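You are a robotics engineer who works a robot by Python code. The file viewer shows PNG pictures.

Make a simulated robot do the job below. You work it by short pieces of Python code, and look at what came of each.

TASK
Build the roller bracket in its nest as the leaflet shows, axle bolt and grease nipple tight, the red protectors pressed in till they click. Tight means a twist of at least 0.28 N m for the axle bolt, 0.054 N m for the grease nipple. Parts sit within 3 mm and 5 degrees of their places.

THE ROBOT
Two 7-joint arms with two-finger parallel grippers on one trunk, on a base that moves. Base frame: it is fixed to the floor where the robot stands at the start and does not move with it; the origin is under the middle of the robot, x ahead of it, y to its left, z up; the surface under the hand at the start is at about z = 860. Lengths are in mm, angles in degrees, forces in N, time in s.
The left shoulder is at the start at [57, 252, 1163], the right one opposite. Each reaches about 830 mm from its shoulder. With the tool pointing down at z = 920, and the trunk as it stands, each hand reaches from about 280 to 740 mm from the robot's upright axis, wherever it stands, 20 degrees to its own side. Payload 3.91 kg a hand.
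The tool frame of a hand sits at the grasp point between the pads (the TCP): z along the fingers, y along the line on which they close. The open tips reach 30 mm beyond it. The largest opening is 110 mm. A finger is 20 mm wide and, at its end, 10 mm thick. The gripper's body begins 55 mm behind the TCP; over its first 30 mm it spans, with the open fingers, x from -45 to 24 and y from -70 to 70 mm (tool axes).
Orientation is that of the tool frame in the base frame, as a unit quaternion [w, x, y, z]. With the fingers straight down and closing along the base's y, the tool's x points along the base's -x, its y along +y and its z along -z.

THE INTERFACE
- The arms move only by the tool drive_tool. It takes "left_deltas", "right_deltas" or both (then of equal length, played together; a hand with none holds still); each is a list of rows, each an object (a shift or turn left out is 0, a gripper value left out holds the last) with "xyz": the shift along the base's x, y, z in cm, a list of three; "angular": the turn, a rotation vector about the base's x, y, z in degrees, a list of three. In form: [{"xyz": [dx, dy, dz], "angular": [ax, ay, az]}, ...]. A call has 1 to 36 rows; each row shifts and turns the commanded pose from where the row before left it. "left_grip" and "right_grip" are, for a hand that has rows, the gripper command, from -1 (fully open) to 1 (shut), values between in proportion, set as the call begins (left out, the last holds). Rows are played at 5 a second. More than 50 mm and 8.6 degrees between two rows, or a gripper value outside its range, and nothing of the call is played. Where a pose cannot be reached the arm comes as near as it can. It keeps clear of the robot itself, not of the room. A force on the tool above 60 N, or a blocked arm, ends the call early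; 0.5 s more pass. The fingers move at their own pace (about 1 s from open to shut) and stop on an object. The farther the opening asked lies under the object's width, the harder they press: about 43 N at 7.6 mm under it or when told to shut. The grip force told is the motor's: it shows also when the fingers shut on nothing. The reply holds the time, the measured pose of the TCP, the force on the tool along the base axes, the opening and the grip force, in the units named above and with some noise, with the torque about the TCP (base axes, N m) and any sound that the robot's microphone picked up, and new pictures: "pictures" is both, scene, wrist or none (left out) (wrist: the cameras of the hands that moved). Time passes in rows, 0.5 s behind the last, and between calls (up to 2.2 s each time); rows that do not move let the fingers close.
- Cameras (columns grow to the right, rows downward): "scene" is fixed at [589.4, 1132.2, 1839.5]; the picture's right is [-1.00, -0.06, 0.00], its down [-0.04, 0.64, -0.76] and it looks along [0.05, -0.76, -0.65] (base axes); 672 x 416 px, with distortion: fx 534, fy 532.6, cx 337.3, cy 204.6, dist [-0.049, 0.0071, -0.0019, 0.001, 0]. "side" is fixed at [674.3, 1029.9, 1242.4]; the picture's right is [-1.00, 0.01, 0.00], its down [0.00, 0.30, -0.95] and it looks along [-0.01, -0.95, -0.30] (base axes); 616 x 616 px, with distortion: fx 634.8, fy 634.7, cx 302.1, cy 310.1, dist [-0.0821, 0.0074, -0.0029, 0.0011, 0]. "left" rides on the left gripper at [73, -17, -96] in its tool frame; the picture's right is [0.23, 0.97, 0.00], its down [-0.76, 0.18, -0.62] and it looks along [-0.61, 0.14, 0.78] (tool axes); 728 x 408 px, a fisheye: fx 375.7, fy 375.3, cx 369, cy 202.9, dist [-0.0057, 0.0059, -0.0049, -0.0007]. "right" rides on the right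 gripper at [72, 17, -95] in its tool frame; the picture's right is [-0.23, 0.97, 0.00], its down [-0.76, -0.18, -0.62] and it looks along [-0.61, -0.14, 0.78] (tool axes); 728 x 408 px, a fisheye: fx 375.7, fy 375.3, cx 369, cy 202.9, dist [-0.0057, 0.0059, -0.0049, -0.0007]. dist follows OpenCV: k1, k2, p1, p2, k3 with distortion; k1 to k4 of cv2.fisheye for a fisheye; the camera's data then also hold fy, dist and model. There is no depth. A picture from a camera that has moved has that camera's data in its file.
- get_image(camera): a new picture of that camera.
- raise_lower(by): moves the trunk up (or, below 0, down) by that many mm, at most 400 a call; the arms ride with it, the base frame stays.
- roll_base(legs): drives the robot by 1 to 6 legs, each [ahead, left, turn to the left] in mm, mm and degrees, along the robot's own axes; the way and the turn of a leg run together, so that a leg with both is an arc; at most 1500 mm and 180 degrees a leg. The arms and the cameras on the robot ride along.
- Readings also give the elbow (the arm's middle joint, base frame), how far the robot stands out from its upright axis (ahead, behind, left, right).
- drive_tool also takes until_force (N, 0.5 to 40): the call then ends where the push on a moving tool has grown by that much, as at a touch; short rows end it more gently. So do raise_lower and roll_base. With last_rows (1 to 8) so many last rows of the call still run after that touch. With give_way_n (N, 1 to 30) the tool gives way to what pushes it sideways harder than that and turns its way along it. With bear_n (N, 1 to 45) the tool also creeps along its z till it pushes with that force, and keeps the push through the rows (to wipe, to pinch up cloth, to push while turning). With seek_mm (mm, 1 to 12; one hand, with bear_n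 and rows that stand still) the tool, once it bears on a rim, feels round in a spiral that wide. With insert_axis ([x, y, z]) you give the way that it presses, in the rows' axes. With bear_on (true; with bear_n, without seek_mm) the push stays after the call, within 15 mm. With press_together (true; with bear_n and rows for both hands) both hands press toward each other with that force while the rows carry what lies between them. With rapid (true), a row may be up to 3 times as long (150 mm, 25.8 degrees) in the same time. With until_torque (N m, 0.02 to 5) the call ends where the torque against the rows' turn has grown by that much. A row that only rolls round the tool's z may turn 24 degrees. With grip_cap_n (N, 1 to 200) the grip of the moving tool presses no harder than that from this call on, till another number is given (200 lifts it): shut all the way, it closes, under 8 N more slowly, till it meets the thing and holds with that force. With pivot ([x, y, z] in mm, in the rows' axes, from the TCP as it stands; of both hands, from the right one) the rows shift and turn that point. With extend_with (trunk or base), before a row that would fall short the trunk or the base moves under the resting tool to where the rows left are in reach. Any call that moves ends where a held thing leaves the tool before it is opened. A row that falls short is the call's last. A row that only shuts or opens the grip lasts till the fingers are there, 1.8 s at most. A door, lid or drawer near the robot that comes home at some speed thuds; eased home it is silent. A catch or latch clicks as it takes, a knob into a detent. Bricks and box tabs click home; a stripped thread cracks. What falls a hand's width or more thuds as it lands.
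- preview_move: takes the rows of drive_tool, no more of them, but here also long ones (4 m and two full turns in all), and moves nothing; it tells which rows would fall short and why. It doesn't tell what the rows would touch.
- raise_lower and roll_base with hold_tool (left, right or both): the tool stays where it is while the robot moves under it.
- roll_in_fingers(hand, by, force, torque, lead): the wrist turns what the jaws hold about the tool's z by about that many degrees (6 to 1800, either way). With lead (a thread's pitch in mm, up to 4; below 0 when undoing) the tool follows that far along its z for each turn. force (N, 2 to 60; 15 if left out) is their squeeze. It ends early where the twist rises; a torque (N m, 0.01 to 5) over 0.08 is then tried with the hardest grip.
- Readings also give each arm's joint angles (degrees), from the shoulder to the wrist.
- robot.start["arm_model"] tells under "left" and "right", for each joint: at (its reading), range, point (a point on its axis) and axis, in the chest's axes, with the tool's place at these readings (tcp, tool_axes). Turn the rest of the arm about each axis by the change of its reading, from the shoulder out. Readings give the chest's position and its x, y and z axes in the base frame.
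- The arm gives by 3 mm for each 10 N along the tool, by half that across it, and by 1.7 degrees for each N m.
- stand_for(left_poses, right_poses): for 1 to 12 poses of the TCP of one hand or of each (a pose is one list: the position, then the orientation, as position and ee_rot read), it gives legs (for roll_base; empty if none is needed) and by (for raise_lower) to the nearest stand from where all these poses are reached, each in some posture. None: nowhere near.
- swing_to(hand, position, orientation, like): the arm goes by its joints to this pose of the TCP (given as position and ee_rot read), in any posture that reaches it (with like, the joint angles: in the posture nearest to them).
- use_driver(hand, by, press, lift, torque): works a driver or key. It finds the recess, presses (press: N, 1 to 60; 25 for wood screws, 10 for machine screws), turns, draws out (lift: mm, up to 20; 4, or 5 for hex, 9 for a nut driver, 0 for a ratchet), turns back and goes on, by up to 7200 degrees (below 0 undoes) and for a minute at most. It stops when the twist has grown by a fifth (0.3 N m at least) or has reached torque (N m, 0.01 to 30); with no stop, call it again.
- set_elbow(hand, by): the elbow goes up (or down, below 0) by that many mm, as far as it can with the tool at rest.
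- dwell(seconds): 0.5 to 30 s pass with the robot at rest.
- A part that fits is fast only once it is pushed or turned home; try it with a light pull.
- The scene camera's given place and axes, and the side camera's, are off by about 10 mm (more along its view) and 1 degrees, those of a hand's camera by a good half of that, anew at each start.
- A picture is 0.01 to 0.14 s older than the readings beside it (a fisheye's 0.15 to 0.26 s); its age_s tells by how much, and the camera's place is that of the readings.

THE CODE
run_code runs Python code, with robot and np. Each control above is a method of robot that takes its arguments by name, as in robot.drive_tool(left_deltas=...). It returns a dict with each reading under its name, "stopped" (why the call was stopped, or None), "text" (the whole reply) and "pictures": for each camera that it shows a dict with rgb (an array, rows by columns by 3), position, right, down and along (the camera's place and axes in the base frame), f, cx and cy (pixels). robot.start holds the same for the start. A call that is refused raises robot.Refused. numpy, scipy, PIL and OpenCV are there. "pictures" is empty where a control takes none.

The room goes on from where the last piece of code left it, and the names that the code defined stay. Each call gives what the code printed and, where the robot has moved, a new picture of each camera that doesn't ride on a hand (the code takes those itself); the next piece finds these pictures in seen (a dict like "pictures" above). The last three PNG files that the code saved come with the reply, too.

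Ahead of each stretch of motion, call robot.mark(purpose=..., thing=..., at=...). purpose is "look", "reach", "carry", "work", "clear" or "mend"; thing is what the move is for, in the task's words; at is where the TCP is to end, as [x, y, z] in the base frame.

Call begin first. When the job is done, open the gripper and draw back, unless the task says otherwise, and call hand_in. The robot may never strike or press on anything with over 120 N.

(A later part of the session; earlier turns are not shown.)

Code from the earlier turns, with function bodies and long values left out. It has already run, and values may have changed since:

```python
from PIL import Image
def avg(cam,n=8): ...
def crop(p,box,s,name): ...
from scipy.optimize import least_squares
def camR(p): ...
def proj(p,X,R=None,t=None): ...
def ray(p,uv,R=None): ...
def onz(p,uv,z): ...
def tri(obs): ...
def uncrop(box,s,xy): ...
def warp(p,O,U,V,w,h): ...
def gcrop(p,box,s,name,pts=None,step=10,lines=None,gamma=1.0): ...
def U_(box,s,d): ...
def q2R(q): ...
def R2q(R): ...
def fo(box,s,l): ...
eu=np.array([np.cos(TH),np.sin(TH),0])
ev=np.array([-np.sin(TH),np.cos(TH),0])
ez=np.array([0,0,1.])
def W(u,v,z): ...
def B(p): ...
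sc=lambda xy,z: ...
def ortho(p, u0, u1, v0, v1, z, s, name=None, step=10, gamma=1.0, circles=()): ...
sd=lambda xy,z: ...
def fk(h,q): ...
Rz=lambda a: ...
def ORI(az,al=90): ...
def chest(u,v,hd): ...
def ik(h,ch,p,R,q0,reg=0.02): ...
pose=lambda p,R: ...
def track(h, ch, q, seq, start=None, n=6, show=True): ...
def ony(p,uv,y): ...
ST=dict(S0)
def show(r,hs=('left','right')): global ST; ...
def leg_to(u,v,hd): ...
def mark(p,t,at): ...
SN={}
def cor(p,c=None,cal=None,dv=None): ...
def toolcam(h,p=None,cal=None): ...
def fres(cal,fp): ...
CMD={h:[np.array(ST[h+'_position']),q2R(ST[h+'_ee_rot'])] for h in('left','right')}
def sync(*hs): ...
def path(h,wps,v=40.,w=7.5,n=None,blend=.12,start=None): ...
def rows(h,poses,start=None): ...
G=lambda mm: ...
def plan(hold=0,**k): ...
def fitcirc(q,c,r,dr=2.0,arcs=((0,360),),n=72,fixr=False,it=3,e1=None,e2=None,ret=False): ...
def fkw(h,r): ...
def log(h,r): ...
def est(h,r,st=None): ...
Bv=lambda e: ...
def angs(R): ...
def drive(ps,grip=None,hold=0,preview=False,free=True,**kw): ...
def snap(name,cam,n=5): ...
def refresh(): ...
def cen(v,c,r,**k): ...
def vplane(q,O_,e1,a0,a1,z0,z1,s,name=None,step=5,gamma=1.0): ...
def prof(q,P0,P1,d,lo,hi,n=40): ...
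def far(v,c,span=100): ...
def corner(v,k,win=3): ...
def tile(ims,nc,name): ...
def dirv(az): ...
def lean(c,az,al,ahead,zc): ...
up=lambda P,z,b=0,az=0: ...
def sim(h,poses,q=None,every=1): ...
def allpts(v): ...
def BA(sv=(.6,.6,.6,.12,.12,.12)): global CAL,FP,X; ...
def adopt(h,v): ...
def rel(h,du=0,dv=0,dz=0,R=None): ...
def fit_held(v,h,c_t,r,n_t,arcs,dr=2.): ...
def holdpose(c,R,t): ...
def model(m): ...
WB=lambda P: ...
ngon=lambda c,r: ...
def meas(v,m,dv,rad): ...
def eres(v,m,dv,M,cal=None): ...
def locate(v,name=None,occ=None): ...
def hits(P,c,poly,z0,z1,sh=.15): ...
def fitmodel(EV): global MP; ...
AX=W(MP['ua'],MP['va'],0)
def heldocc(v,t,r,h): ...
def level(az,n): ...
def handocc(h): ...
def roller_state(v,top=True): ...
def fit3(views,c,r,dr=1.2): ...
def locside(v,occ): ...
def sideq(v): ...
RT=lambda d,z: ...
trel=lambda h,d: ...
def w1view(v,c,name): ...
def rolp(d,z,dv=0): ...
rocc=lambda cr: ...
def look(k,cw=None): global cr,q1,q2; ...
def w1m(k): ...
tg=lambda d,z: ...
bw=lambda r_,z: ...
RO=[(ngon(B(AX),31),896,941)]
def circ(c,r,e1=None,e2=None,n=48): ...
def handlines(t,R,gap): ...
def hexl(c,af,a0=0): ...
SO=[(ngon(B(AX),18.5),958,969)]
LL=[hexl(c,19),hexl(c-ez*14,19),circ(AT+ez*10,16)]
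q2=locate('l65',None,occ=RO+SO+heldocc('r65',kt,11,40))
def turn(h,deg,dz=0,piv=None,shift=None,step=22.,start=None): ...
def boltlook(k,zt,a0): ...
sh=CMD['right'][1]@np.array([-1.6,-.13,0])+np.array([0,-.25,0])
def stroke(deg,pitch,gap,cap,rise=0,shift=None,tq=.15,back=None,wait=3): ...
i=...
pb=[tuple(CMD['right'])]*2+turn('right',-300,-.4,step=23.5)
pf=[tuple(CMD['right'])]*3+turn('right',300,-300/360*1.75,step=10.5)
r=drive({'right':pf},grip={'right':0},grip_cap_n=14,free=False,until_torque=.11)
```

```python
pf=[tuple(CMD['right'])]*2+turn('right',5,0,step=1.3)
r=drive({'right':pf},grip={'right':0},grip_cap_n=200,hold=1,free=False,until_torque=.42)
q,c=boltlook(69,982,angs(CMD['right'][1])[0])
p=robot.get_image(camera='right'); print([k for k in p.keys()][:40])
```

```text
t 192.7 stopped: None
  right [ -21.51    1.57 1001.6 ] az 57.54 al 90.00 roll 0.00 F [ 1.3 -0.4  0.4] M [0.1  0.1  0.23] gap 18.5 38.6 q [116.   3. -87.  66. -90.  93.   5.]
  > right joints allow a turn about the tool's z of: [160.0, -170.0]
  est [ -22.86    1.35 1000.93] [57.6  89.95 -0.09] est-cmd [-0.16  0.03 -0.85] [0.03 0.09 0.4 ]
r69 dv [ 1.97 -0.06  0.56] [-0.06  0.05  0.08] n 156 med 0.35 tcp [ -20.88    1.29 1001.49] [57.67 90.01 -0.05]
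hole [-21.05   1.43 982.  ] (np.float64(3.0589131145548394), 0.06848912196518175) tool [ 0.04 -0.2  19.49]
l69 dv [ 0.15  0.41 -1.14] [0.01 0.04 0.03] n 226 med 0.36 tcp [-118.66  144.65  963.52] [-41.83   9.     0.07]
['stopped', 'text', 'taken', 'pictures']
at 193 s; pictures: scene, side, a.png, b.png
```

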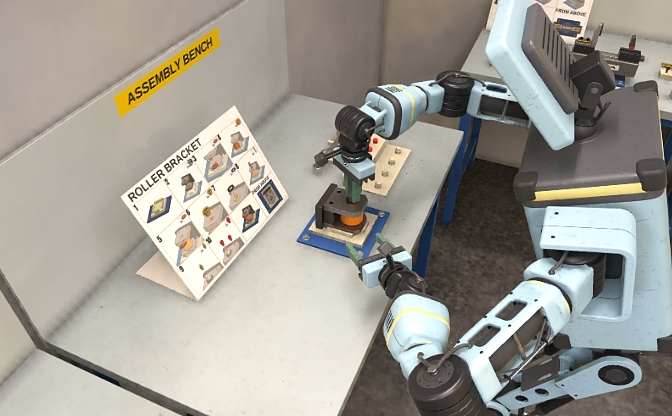

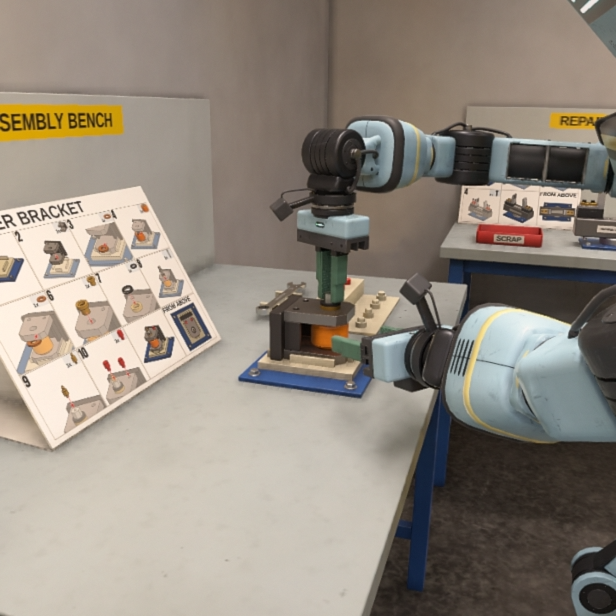

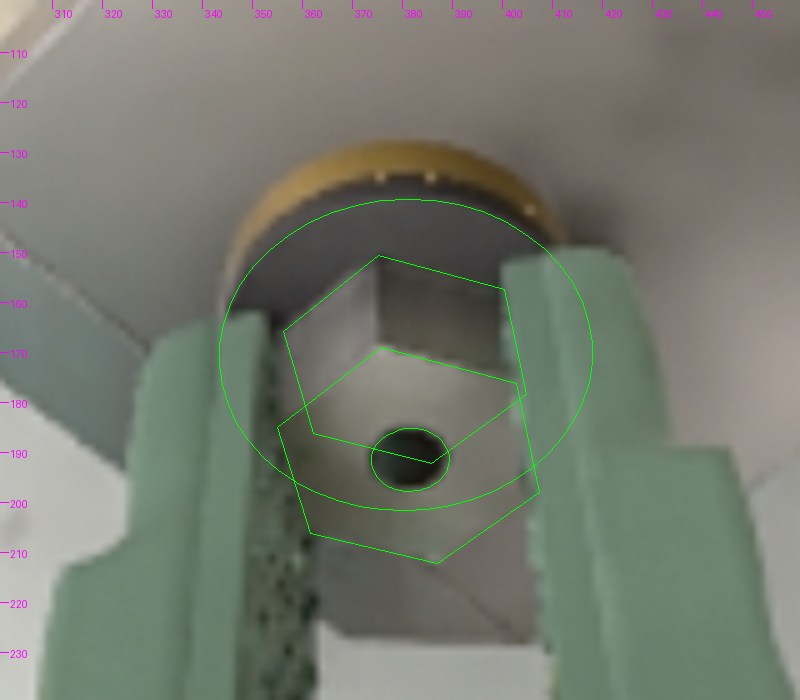

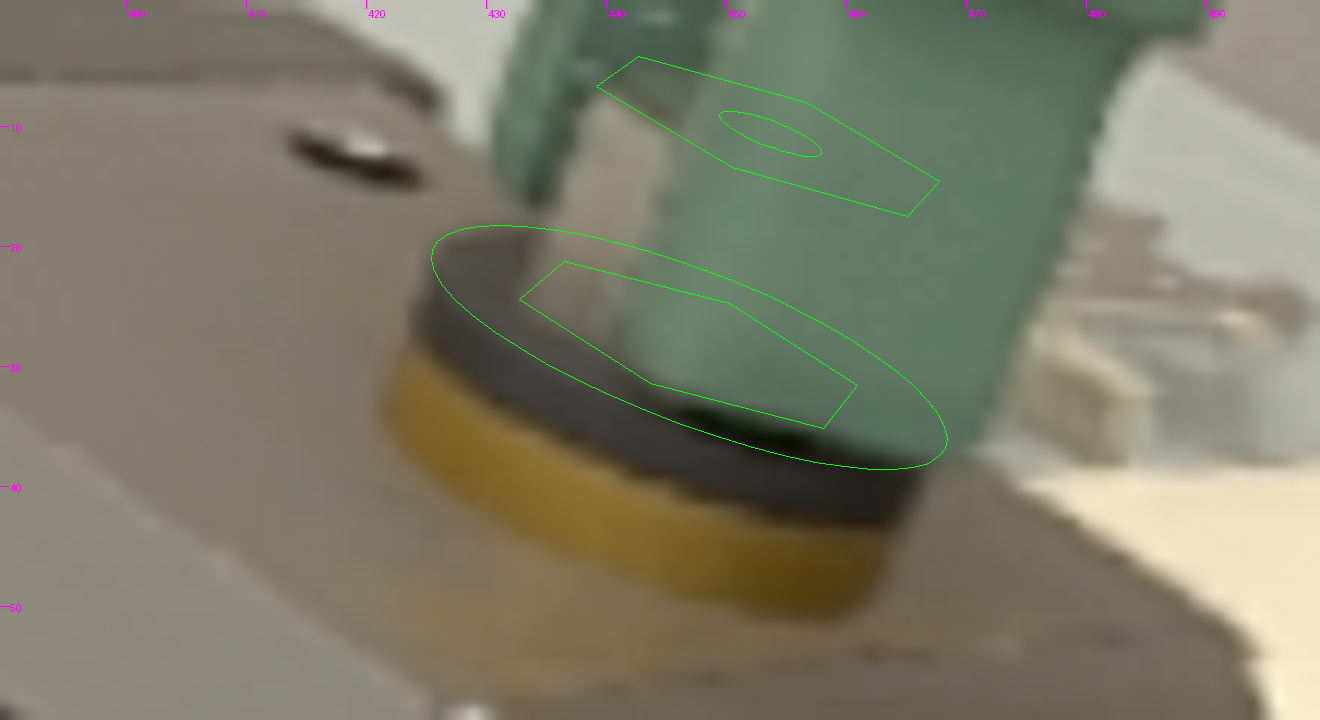

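```python
r=drive({'right':turn('right',9,-.04,step=1.8)},hold=1,free=False,until_torque=.22)
print(r['right_moment'])
```

```text
t 194.6 stopped: stopped in row 5 (right hand): the torque grew by the amount asked; the commanded pose is now the measured one
  right [ -21.6     1.54 1001.6 ] az 51.52 al 90.00 roll 0.00 F [-0.38  0.19  0.  ] M [-0.02 -0.09 -0.07] gap 18.5 38.0 q [116.   3. -87.  66. -90.  93.  12.]
  > right joints allow a turn about the tool's z of: [160.0, -180.0]
  > stopped in row 5 (right hand): the torque grew by the amount asked; the commanded pose is now the measured one
  est [ -23.51    1.34 1000.97] [51.59 90.06 -0.07] est-cmd [-0.81  0.01 -0.77] [-0.05  0.16  3.4 ]
[-0.05, -0.08, -0.07]
at 195 s; pictures: scene, side
```

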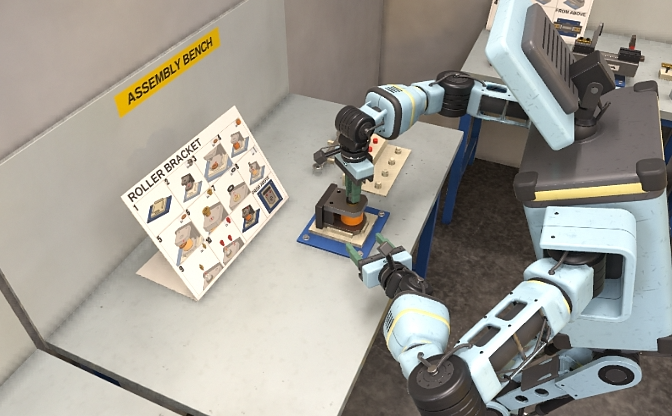

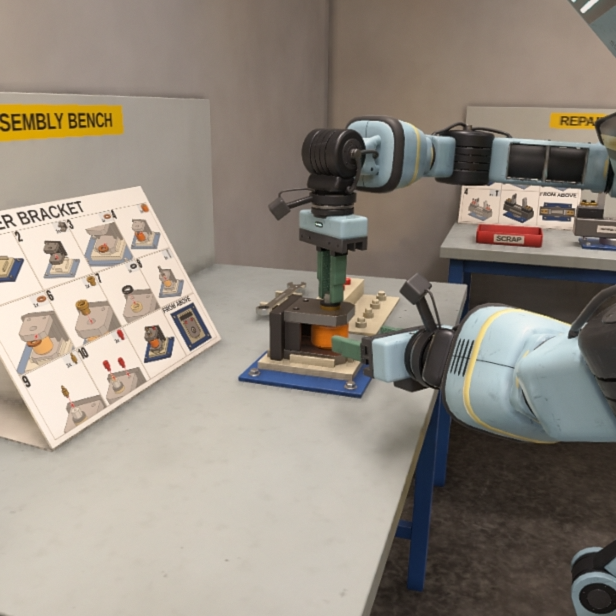

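```python
r=drive({'right':turn('right',2.6,0,step=.8)},free=False,until_torque=.55)
print(r['right_moment'])
q,c=boltlook(70,982,angs(CMD['right'][1])[0])
```

```text
t 196.1 stopped: None
  right [ -21.6     1.54 1001.6 ] az 50.21 al 90.00 roll 0.00 F [-0.19 -0.38 -0.5 ] M [-0.03 -0.04  0.44] gap 18.5 38.8 q [116.   3. -87.  66. -90.  93.  13.]
  > right joints allow a turn about the tool's z of: [160.0, -180.0]
  est [ -23.35    1.31 1001.  ] [50.19 90.06 -0.07] est-cmd [ 0.16 -0.03  0.03] [ 0.01 -0.    1.2 ]
[-0.04, -0.03, 0.44]
r70 dv [ 2.56 -0.1   0.8 ] [-0.06  0.02  0.07] n 149 med 0.39 tcp [ -20.79    1.21 1001.81] [50.23 90.08 -0.06]
hole [-21.06   1.33 982.  ] (np.float64(3.0420295496932757), 0.06778573619428974) tool [-0.05 -0.27 19.81]
l70 dv [ 0.17  0.44 -1.09] [0.01 0.05 0.03] n 229 med 0.37 tcp [-118.65  144.67  963.58] [-41.83   9.     0.08]
at 196 s; pictures: scene, side, a.png, b.png
```

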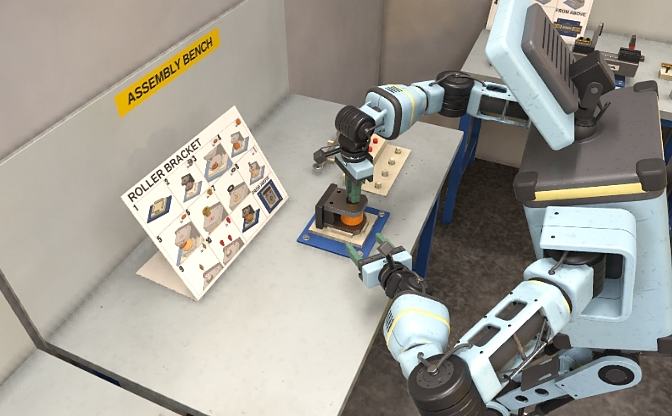

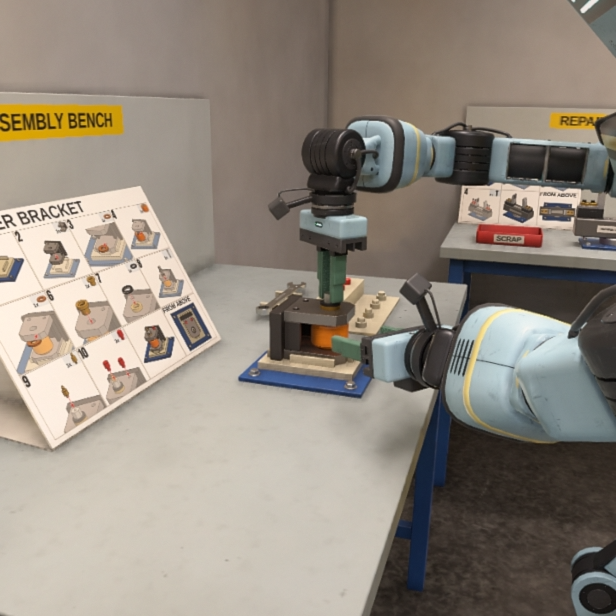

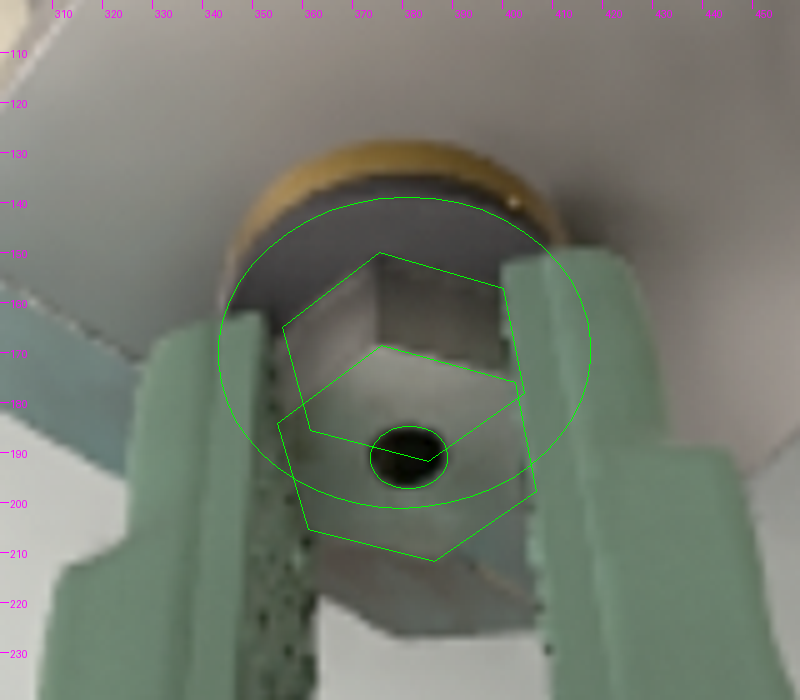

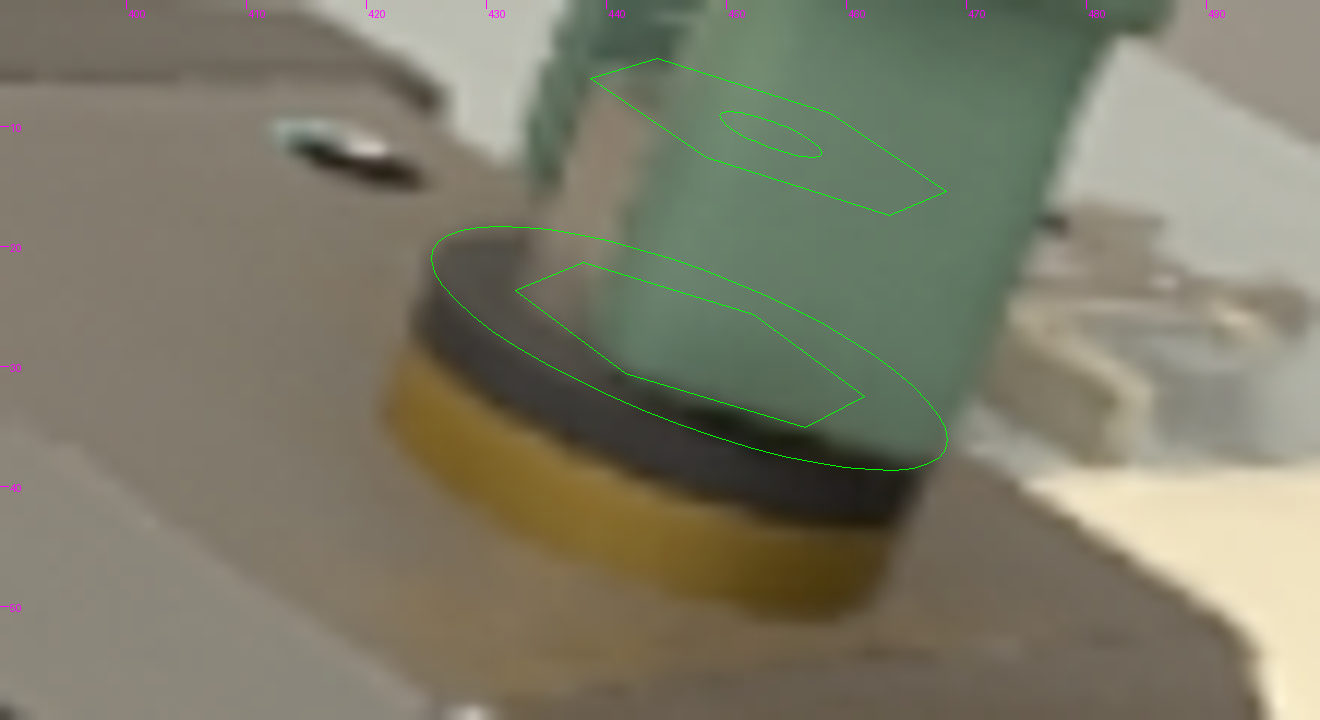

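```python
NP=W(42.6,-253.6,907)
ims=[]
for v in('r55','r61','r62'):
    qq=cor(SN[v]); uv=proj(qq,NP).astype(int)
    gcrop(SN[v],(uv[0]-28,uv[1]-28,uv[0]+28,uv[1]+28),8,'t.png',lines=[proj(qq,l) for l in[hexl(NP,12,30),hexl(NP-ez*8,12,30),circ(NP+ez*9,3)]])
    ims.append(Image.open('t.png').copy())
im=Image.new('RGB',(1350,450))
for i,a in enumerate(ims): im.paste(a,(450*i,0))
import os; os.remove('t.png'); im.save('a.png')
```

```text
at 196 s; pictures: a.png
```

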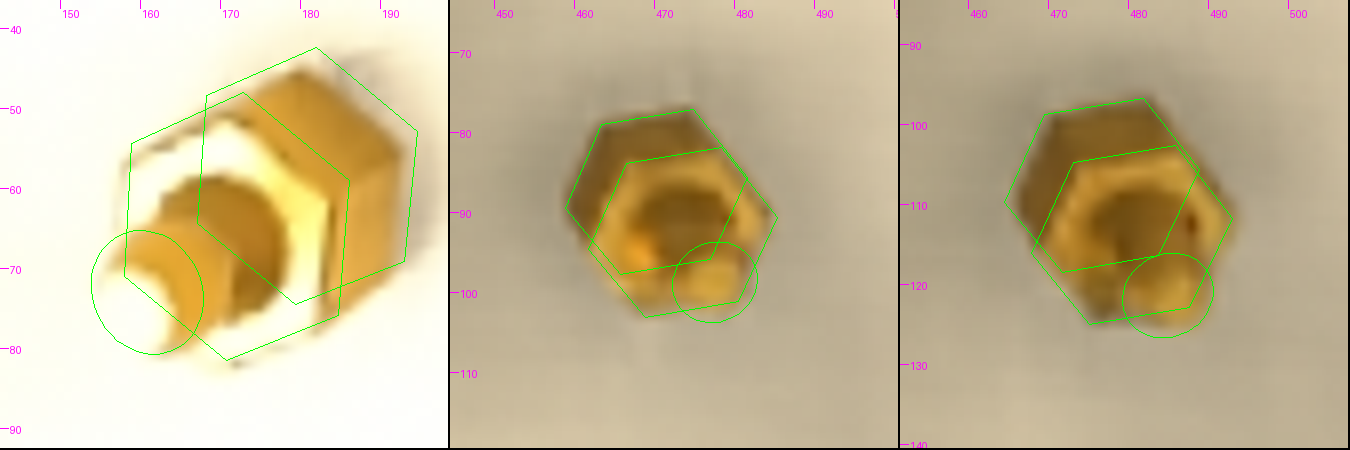

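```python
CMD['right'][0]=q['t'].copy()
R9=ORI(90,90)
Ph=(NP+ez*35,R9)
P0=turn('right',-1.2,0,step=5)[-1]
pr=[P0,P0,up(P0,6),up(P0,20)]+path('right',[up(P0,27),(W(-4,-70,1030),ORI(60,90)),(W(38,-230,985),ORI(88,90)),up(Ph,16),Ph],v=40,blend=.04,start=up(P0,20))
drive({'right':pr},hold=2,preview=True)
mark('reach','grease nipple',NP+ez*24)
r=drive({'right':pr},grip={'right':26},hold=3,free=False)
snap('r71','right'); snap('l71','left'); snap('s71','side')
q=cor(SN['r71'])
def nipl(c,a0,af=11.5): return [hexl(c,af,a0),hexl(c-ez*8,af,a0),circ(c+ez*9.5,2.4)]
gcrop(SN['r71'],(330,120,430,210),9,'a.png',lines=[proj(q,l) for l in nipl(NP,30)])
gcrop(SN['l71'],(390,0,500,60),12,'b.png',gamma=.7)
Image.fromarray(SN['r71']['rgb']).resize((1456,816),Image.BICUBIC).save('c.png')
```

```text
16 rows: every row is in reach
t 199.6 stopped: None
  right [  44.29 -253.4   940.1 ] az 90.29 al 90.13 roll 0.19 F [-0.56 -0.51  0.9 ] M [-0.02  0.02  0.03] gap 25.8 0.2 q [110.  31. -88.  68. -94.  88. -53.]
  > left_mean force: [-0.17, -0.38, 0.02]
  > right_mean force: [0.21, 0.23, -0.09]
  > right joints allow a turn about the tool's z of: [220.0, -110.0]
  est [  42.2  -252.98  941.26] [90.22 90.03  0.13] est-cmd [-0.4   0.62 -0.74] [-0.07 -0.12  0.22]
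at 200 s; pictures: scene, side, a.png, b.png, c.png
```

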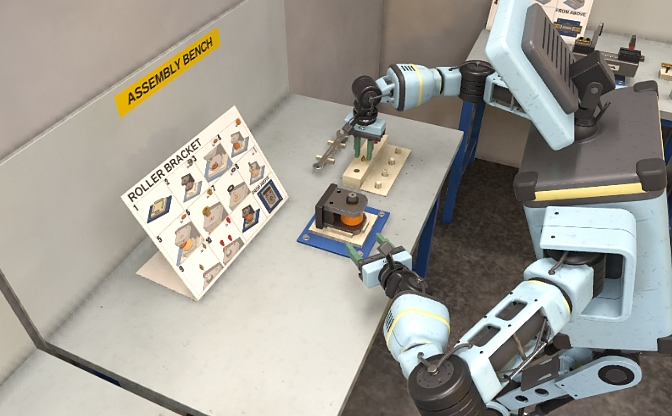

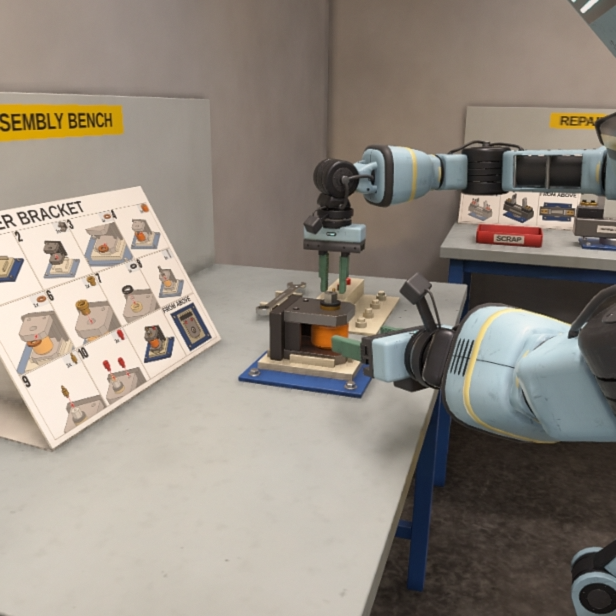

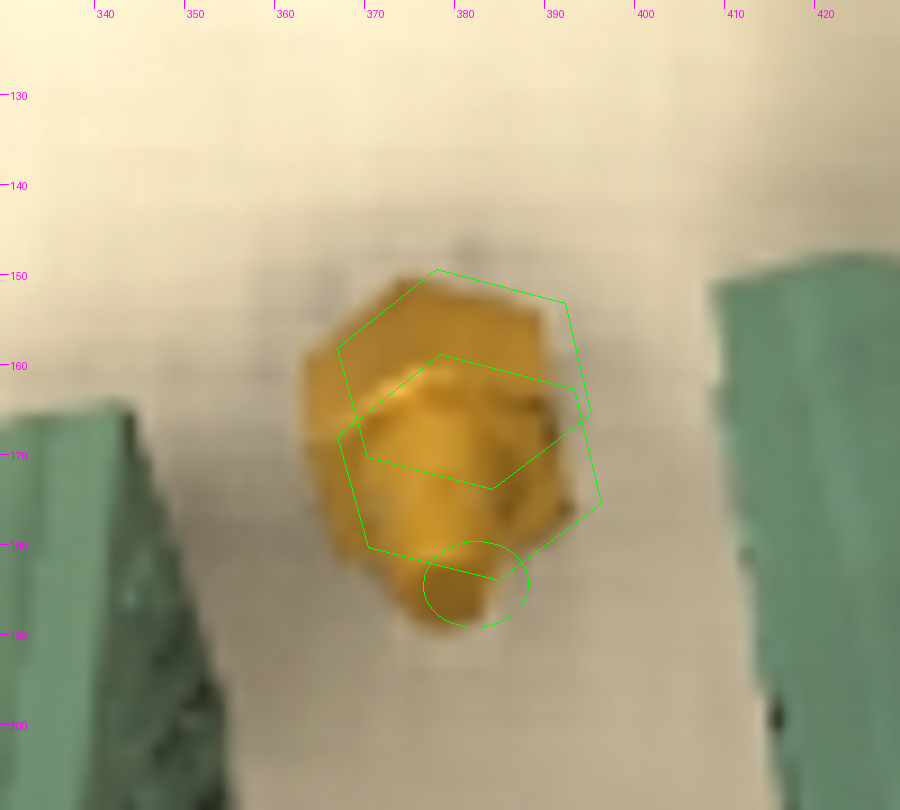

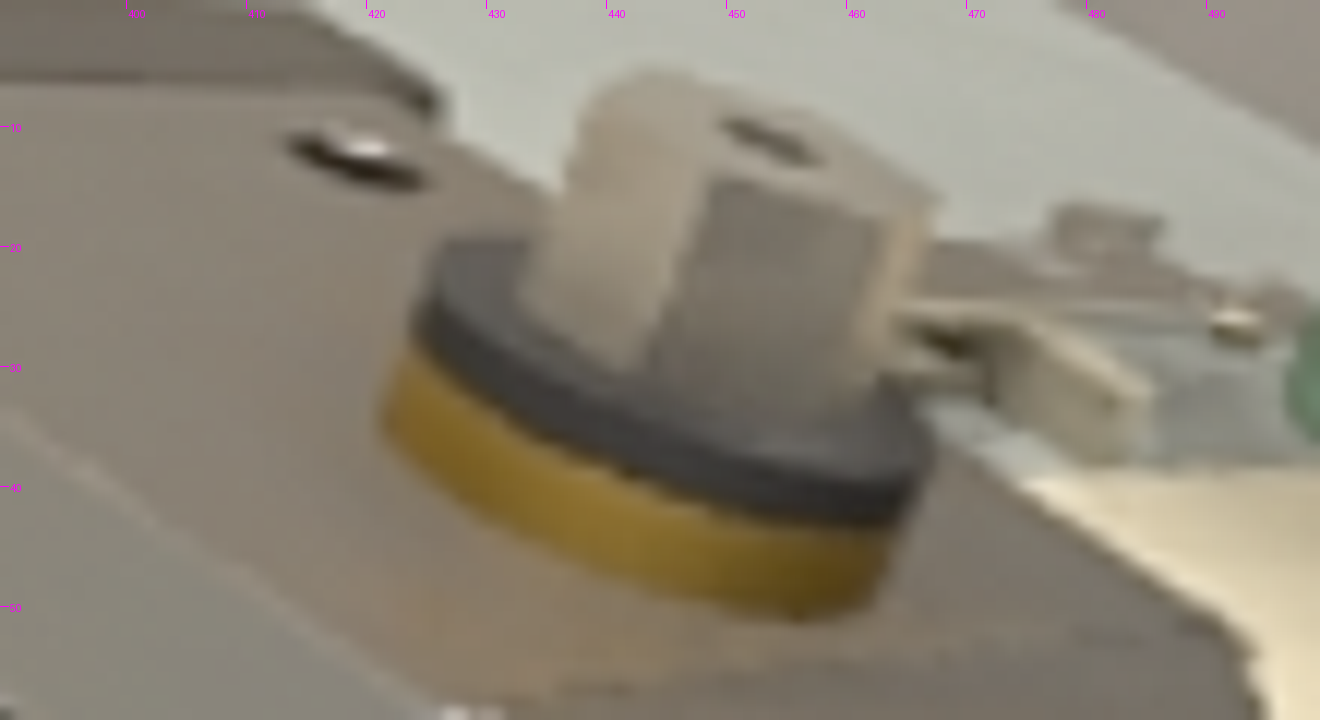

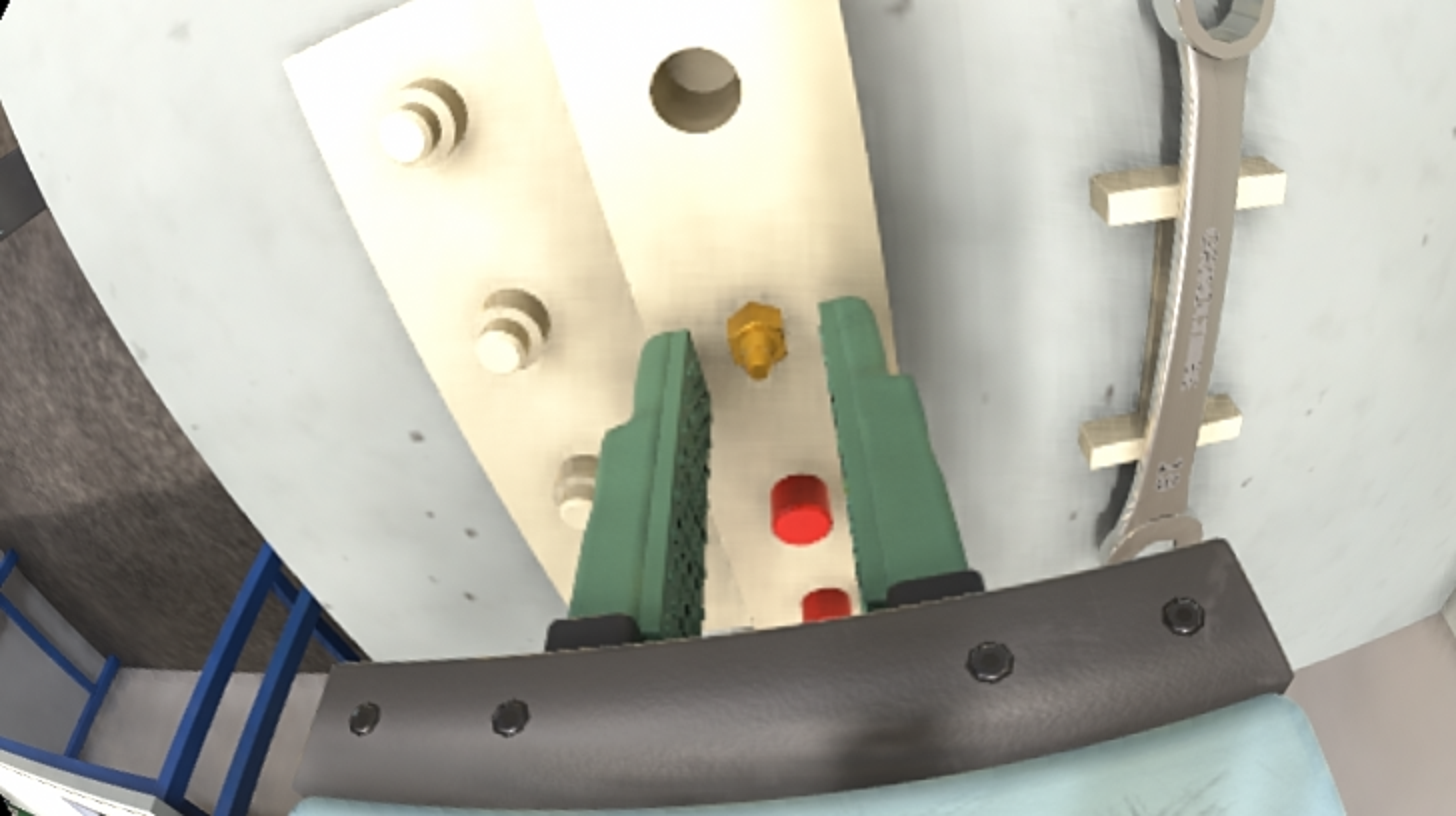

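```python
obs=[((374.3,150.4),90,0),((363.2,158.9),150,0),((389.6,154.3),30,0),((393.4,176.7),-30,8),((366.9,181.3),210,8)]
for zb in(898,898.9,900):
    def ff(x): return np.concatenate([proj(q,W(x[0],x[1],zb+h)+x[2]/np.sqrt(3)*dirv(a+x[3]))-uv for uv,a,h in obs])
    s=least_squares(ff,[42,-253,11.5,0]); f=fitcirc(q,W(41.8,-198.7,zb),8.9,dr=2.,n=120)
    print(zb,s.x,np.abs(s.fun).max(),B(f[0]),f[1:],'dist',B(f[0])[1]-s.x[1],'tool',q['Rt'].T@(W(s.x[0],s.x[1],zb)-q['t']))
```

```text
898 [  40.93 -254.44   11.91   -0.32] 0.3816583991452944 [  41.21 -198.86  898.  ] (np.float64(8.742195414618072), 0.06680169281650361) dist 55.58162016780807 tool [-1.4  -1.33 43.26]
898.9 [  41.03 -253.87   11.82   -0.31] 0.3813887544762906 [  41.31 -198.65  898.9 ] (np.float64(8.688045776532608), 0.0650021641195826) dist 55.21897322190301 tool [-0.82 -1.22 42.36]
900 [  41.16 -253.17   11.71   -0.29] 0.38104772292740563 [  41.43 -198.4   900.  ] (np.float64(8.621816594667237), 0.06654985682893866) dist 54.775591953791434 tool [-0.13 -1.09 41.26]
at 200 s; pictures: none, as the robot has not moved
```

```python
CMD['right']=[q['t'].copy(),q['Rt'].copy()]
Pg=(q['t']+q['Rt']@np.array([-.5,-.95,8.8]),R9)
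r=drive({'right':path('right',[Pg],v=4)},grip={'right':19},hold=2,free=False)
snap('r72','right'); q=cor(SN['r72'])
N0=q['t']+q['Rt']@np.array([0,-.2,33])
gcrop(SN['r72'],(330,130,430,220),9,'a.png',lines=[proj(q,l) for l in nipl(N0+ez*8,30,11.8)])
f=fitcirc(q,N0+ev*55,8.66,dr=2.5,n=120); print(f[1:],q['Rt'].T@(f[0]-ev*55-eu*.28-q['t']))
```

```text
t 200.9 stopped: None
  right [  41.6 -253.9  932.3] az 90.29 al 90.13 roll 0.19 F [-1.11 -0.17 -0.1 ] M [ 0.03 -0.03  0.04] gap 18.6 0.1 q [109.  31. -88.  68. -94.  88. -53.]
  > left_mean force: [-0.02, -0.05, -0.1]
  > right_mean force: [0.22, -0.6, 0.19]
  > right joints allow a turn about the tool's z of: [220.0, -110.0]
  est [  40.36 -253.64  931.48] [90.25 90.04  0.02] est-cmd [-0.9  -0.14 -0.98] [-0.04 -0.01  0.25]
(np.float64(8.68630777526799), 0.07968268079844254) [-0.18  0.4  33.  ]
at 201 s; pictures: scene, side, a.png
```

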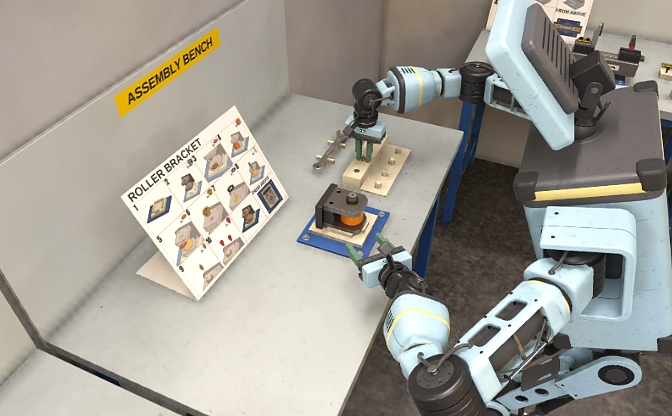

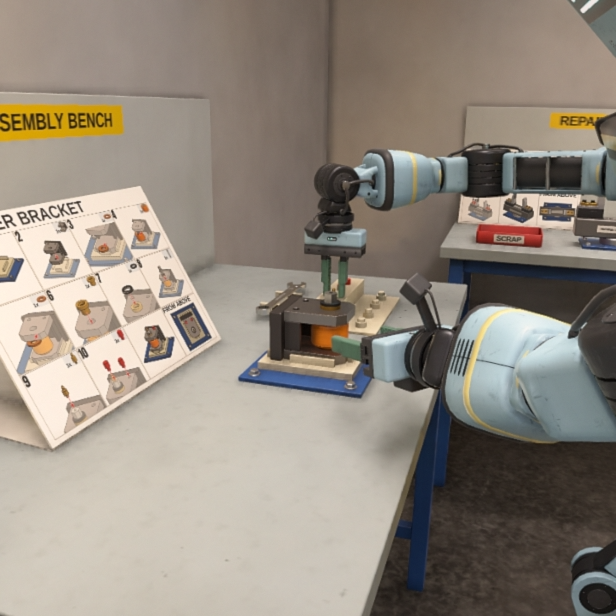

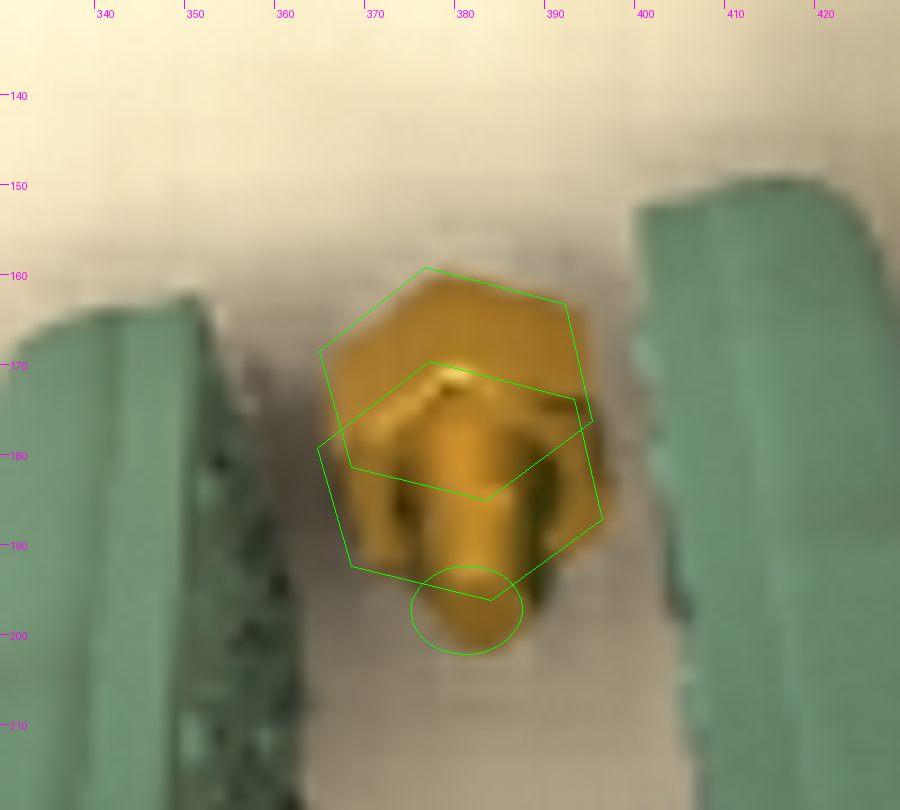

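```python
r=drive({'right':[trel('right',np.array([-.15,.6,0]))]},grip={'right':0},hold=3,free=False,grip_cap_n=12)
assert 9.5<ST['right_finger_gap']<13
nt=np.array([-.1,-.2,32.7]); R2=ORI(200,90)
Ph=(AX*[1,1,0]-R2@nt+ez*(982+13)-1.8*eu,R2)
P0=rel('right',0,0,15)
pr=[rel('right',0,0,4),P0]+path('right',[rel('right',0,0,28),(W(28,-190,1005),ORI(125,90)),(W(-8,-55,1042),ORI(180,90)),up(Ph,8),Ph],v=38,w=14,blend=.04,start=P0)
drive({'right':pr},hold=2,preview=True)
mark('carry','grease nipple',AX*[1,1,0]+ez*1018)
r=drive({'right':pr},hold=3,free=False)
snap('r73','right'); snap('l73','left'); snap('s73','side')
OC=RO+SO+[(ngon(B(AX),13),968,983)]
q=locate('r73','c.png',occ=OC+heldocc('r73',nt-[0,0,18],7,26)+handocc('left'))
c=q['t']+q['Rt']@nt; print('hex bottom',B(c))
HT=AX*[1,1,0]+ez*982
LL=nipl(c+ez*8,200,11.8)+[circ(c-ez*7,3),circ(HT,3.1),hexl(HT,19,50.5)]
gcrop(SN['r73'],(330,120,430,210),9,'a.png',lines=[proj(q,l) for l in LL])
q2=locate('l73',None,occ=OC+handocc('right'))
gcrop(SN['l73'],(425,0,495,40),18,'b.png',gamma=.9,lines=[proj(q2,l) for l in LL])
```

```text
t 202.7 stopped: None
  right [  41.6 -253.9  932.3] az 90.29 al 90.13 roll 0.19 F [ 0.8  -0.78  0.3 ] M [-0.01 -0.    0.03] gap 11.3 9.3 q [109.  31. -88.  68. -94.  88. -53.]
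  > left_mean force: [-0.07, -0.05, 0.2]
  > right_mean force: [-0.05, 0.14, 0.43]
  > right joints allow a turn about the tool's z of: [220.0, -110.0]
  est [  40.5  -253.64  931.5 ] [90.25 90.04  0.03] est-cmd [-1.36  0.   -0.95] [-0.04 -0.01  0.25]
15 rows: every row is in reach
Traceback (most recent call last):
  File "code106", line 9, in <module>
    r=drive({'right':pr},hold=3,free=False)
  File "code21", line 30, in drive
    r=robot.drive_tool(**args,**kw); show(r,list(ps))
Refused: row 4 steps farther than a row can; nothing moved
at 203 s; pictures: scene, side
```

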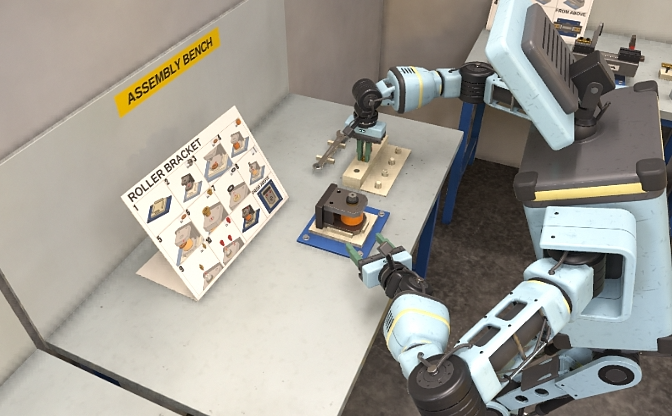

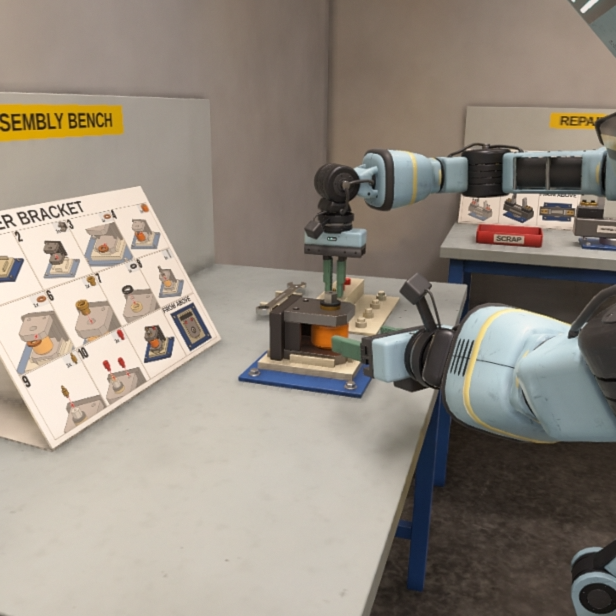

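```python
pr=[rel('right',0,0,4),P0]+path('right',[rel('right',0,0,28,ORI(96,90)),(W(28,-190,1005),ORI(128,90)),(W(-8,-55,1042),ORI(176,90)),up(Ph,8),Ph],v=38,w=8.3,blend=.04,start=P0)
r=drive({'right':pr},hold=3,free=False)
snap('r73','right'); snap('l73','left'); snap('s73','side')
OC=RO+SO+[(ngon(B(AX),13),968,983)]
q=locate('r73','c.png',occ=OC+heldocc('r73',nt-[0,0,18],7,26)+handocc('left'))
c=q['t']+q['Rt']@nt; print('hex bottom',B(c))
HT=AX*[1,1,0]+ez*982
LL=nipl(c+ez*8,200,11.8)+[circ(c-ez*7,3),circ(HT,3.1),hexl(HT,19,50.5)]
gcrop(SN['r73'],(330,120,430,210),9,'a.png',lines=[proj(q,l) for l in LL])
q2=locate('l73',None,occ=OC+handocc('right'))
gcrop(SN['l73'],(425,0,495,40),18,'b.png',gamma=.9,lines=[proj(q2,l) for l in LL])
```

```text
t 207.0 stopped: None
  right [ -23.83   -0.6  1027.  ] az -159.97 al 90.23 roll -0.12 F [ 0.44 -0.06 -0.4 ] M [ 0.02  0.01 -0.01] gap 11.3 9.2 q [ 118.    3.  -86.   66.  -89.   96. -137.]
  > left_mean force: [0.41, -0.08, 0.41]
  > right_mean force: [0.08, -0.14, -0.36]
  > right joints allow a turn about the tool's z of: [310.0, -30.0]
  est [ -24.81    0.59 1027.58] [-159.98   90.18   -0.02] est-cmd [-1.82 -0.71 -0.12] [-0.02 -0.18  0.02]
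r73 dv [ 1.13 -0.62  0.27] [ 0.03 -0.04  0.03] n 195 med 0.21 tcp [ -23.68   -0.03 1027.84] [-159.98   90.18   -0.08]
hex bottom [-23.41  -0.2  995.15]
l73 dv [ 0.54  0.49 -1.51] [0.02 0.06 0.05] n 228 med 0.34 tcp [-118.71  144.63  963.63] [-41.84   8.98   0.07]
at 207 s; pictures: scene, side, c.png, a.png, b.png
```

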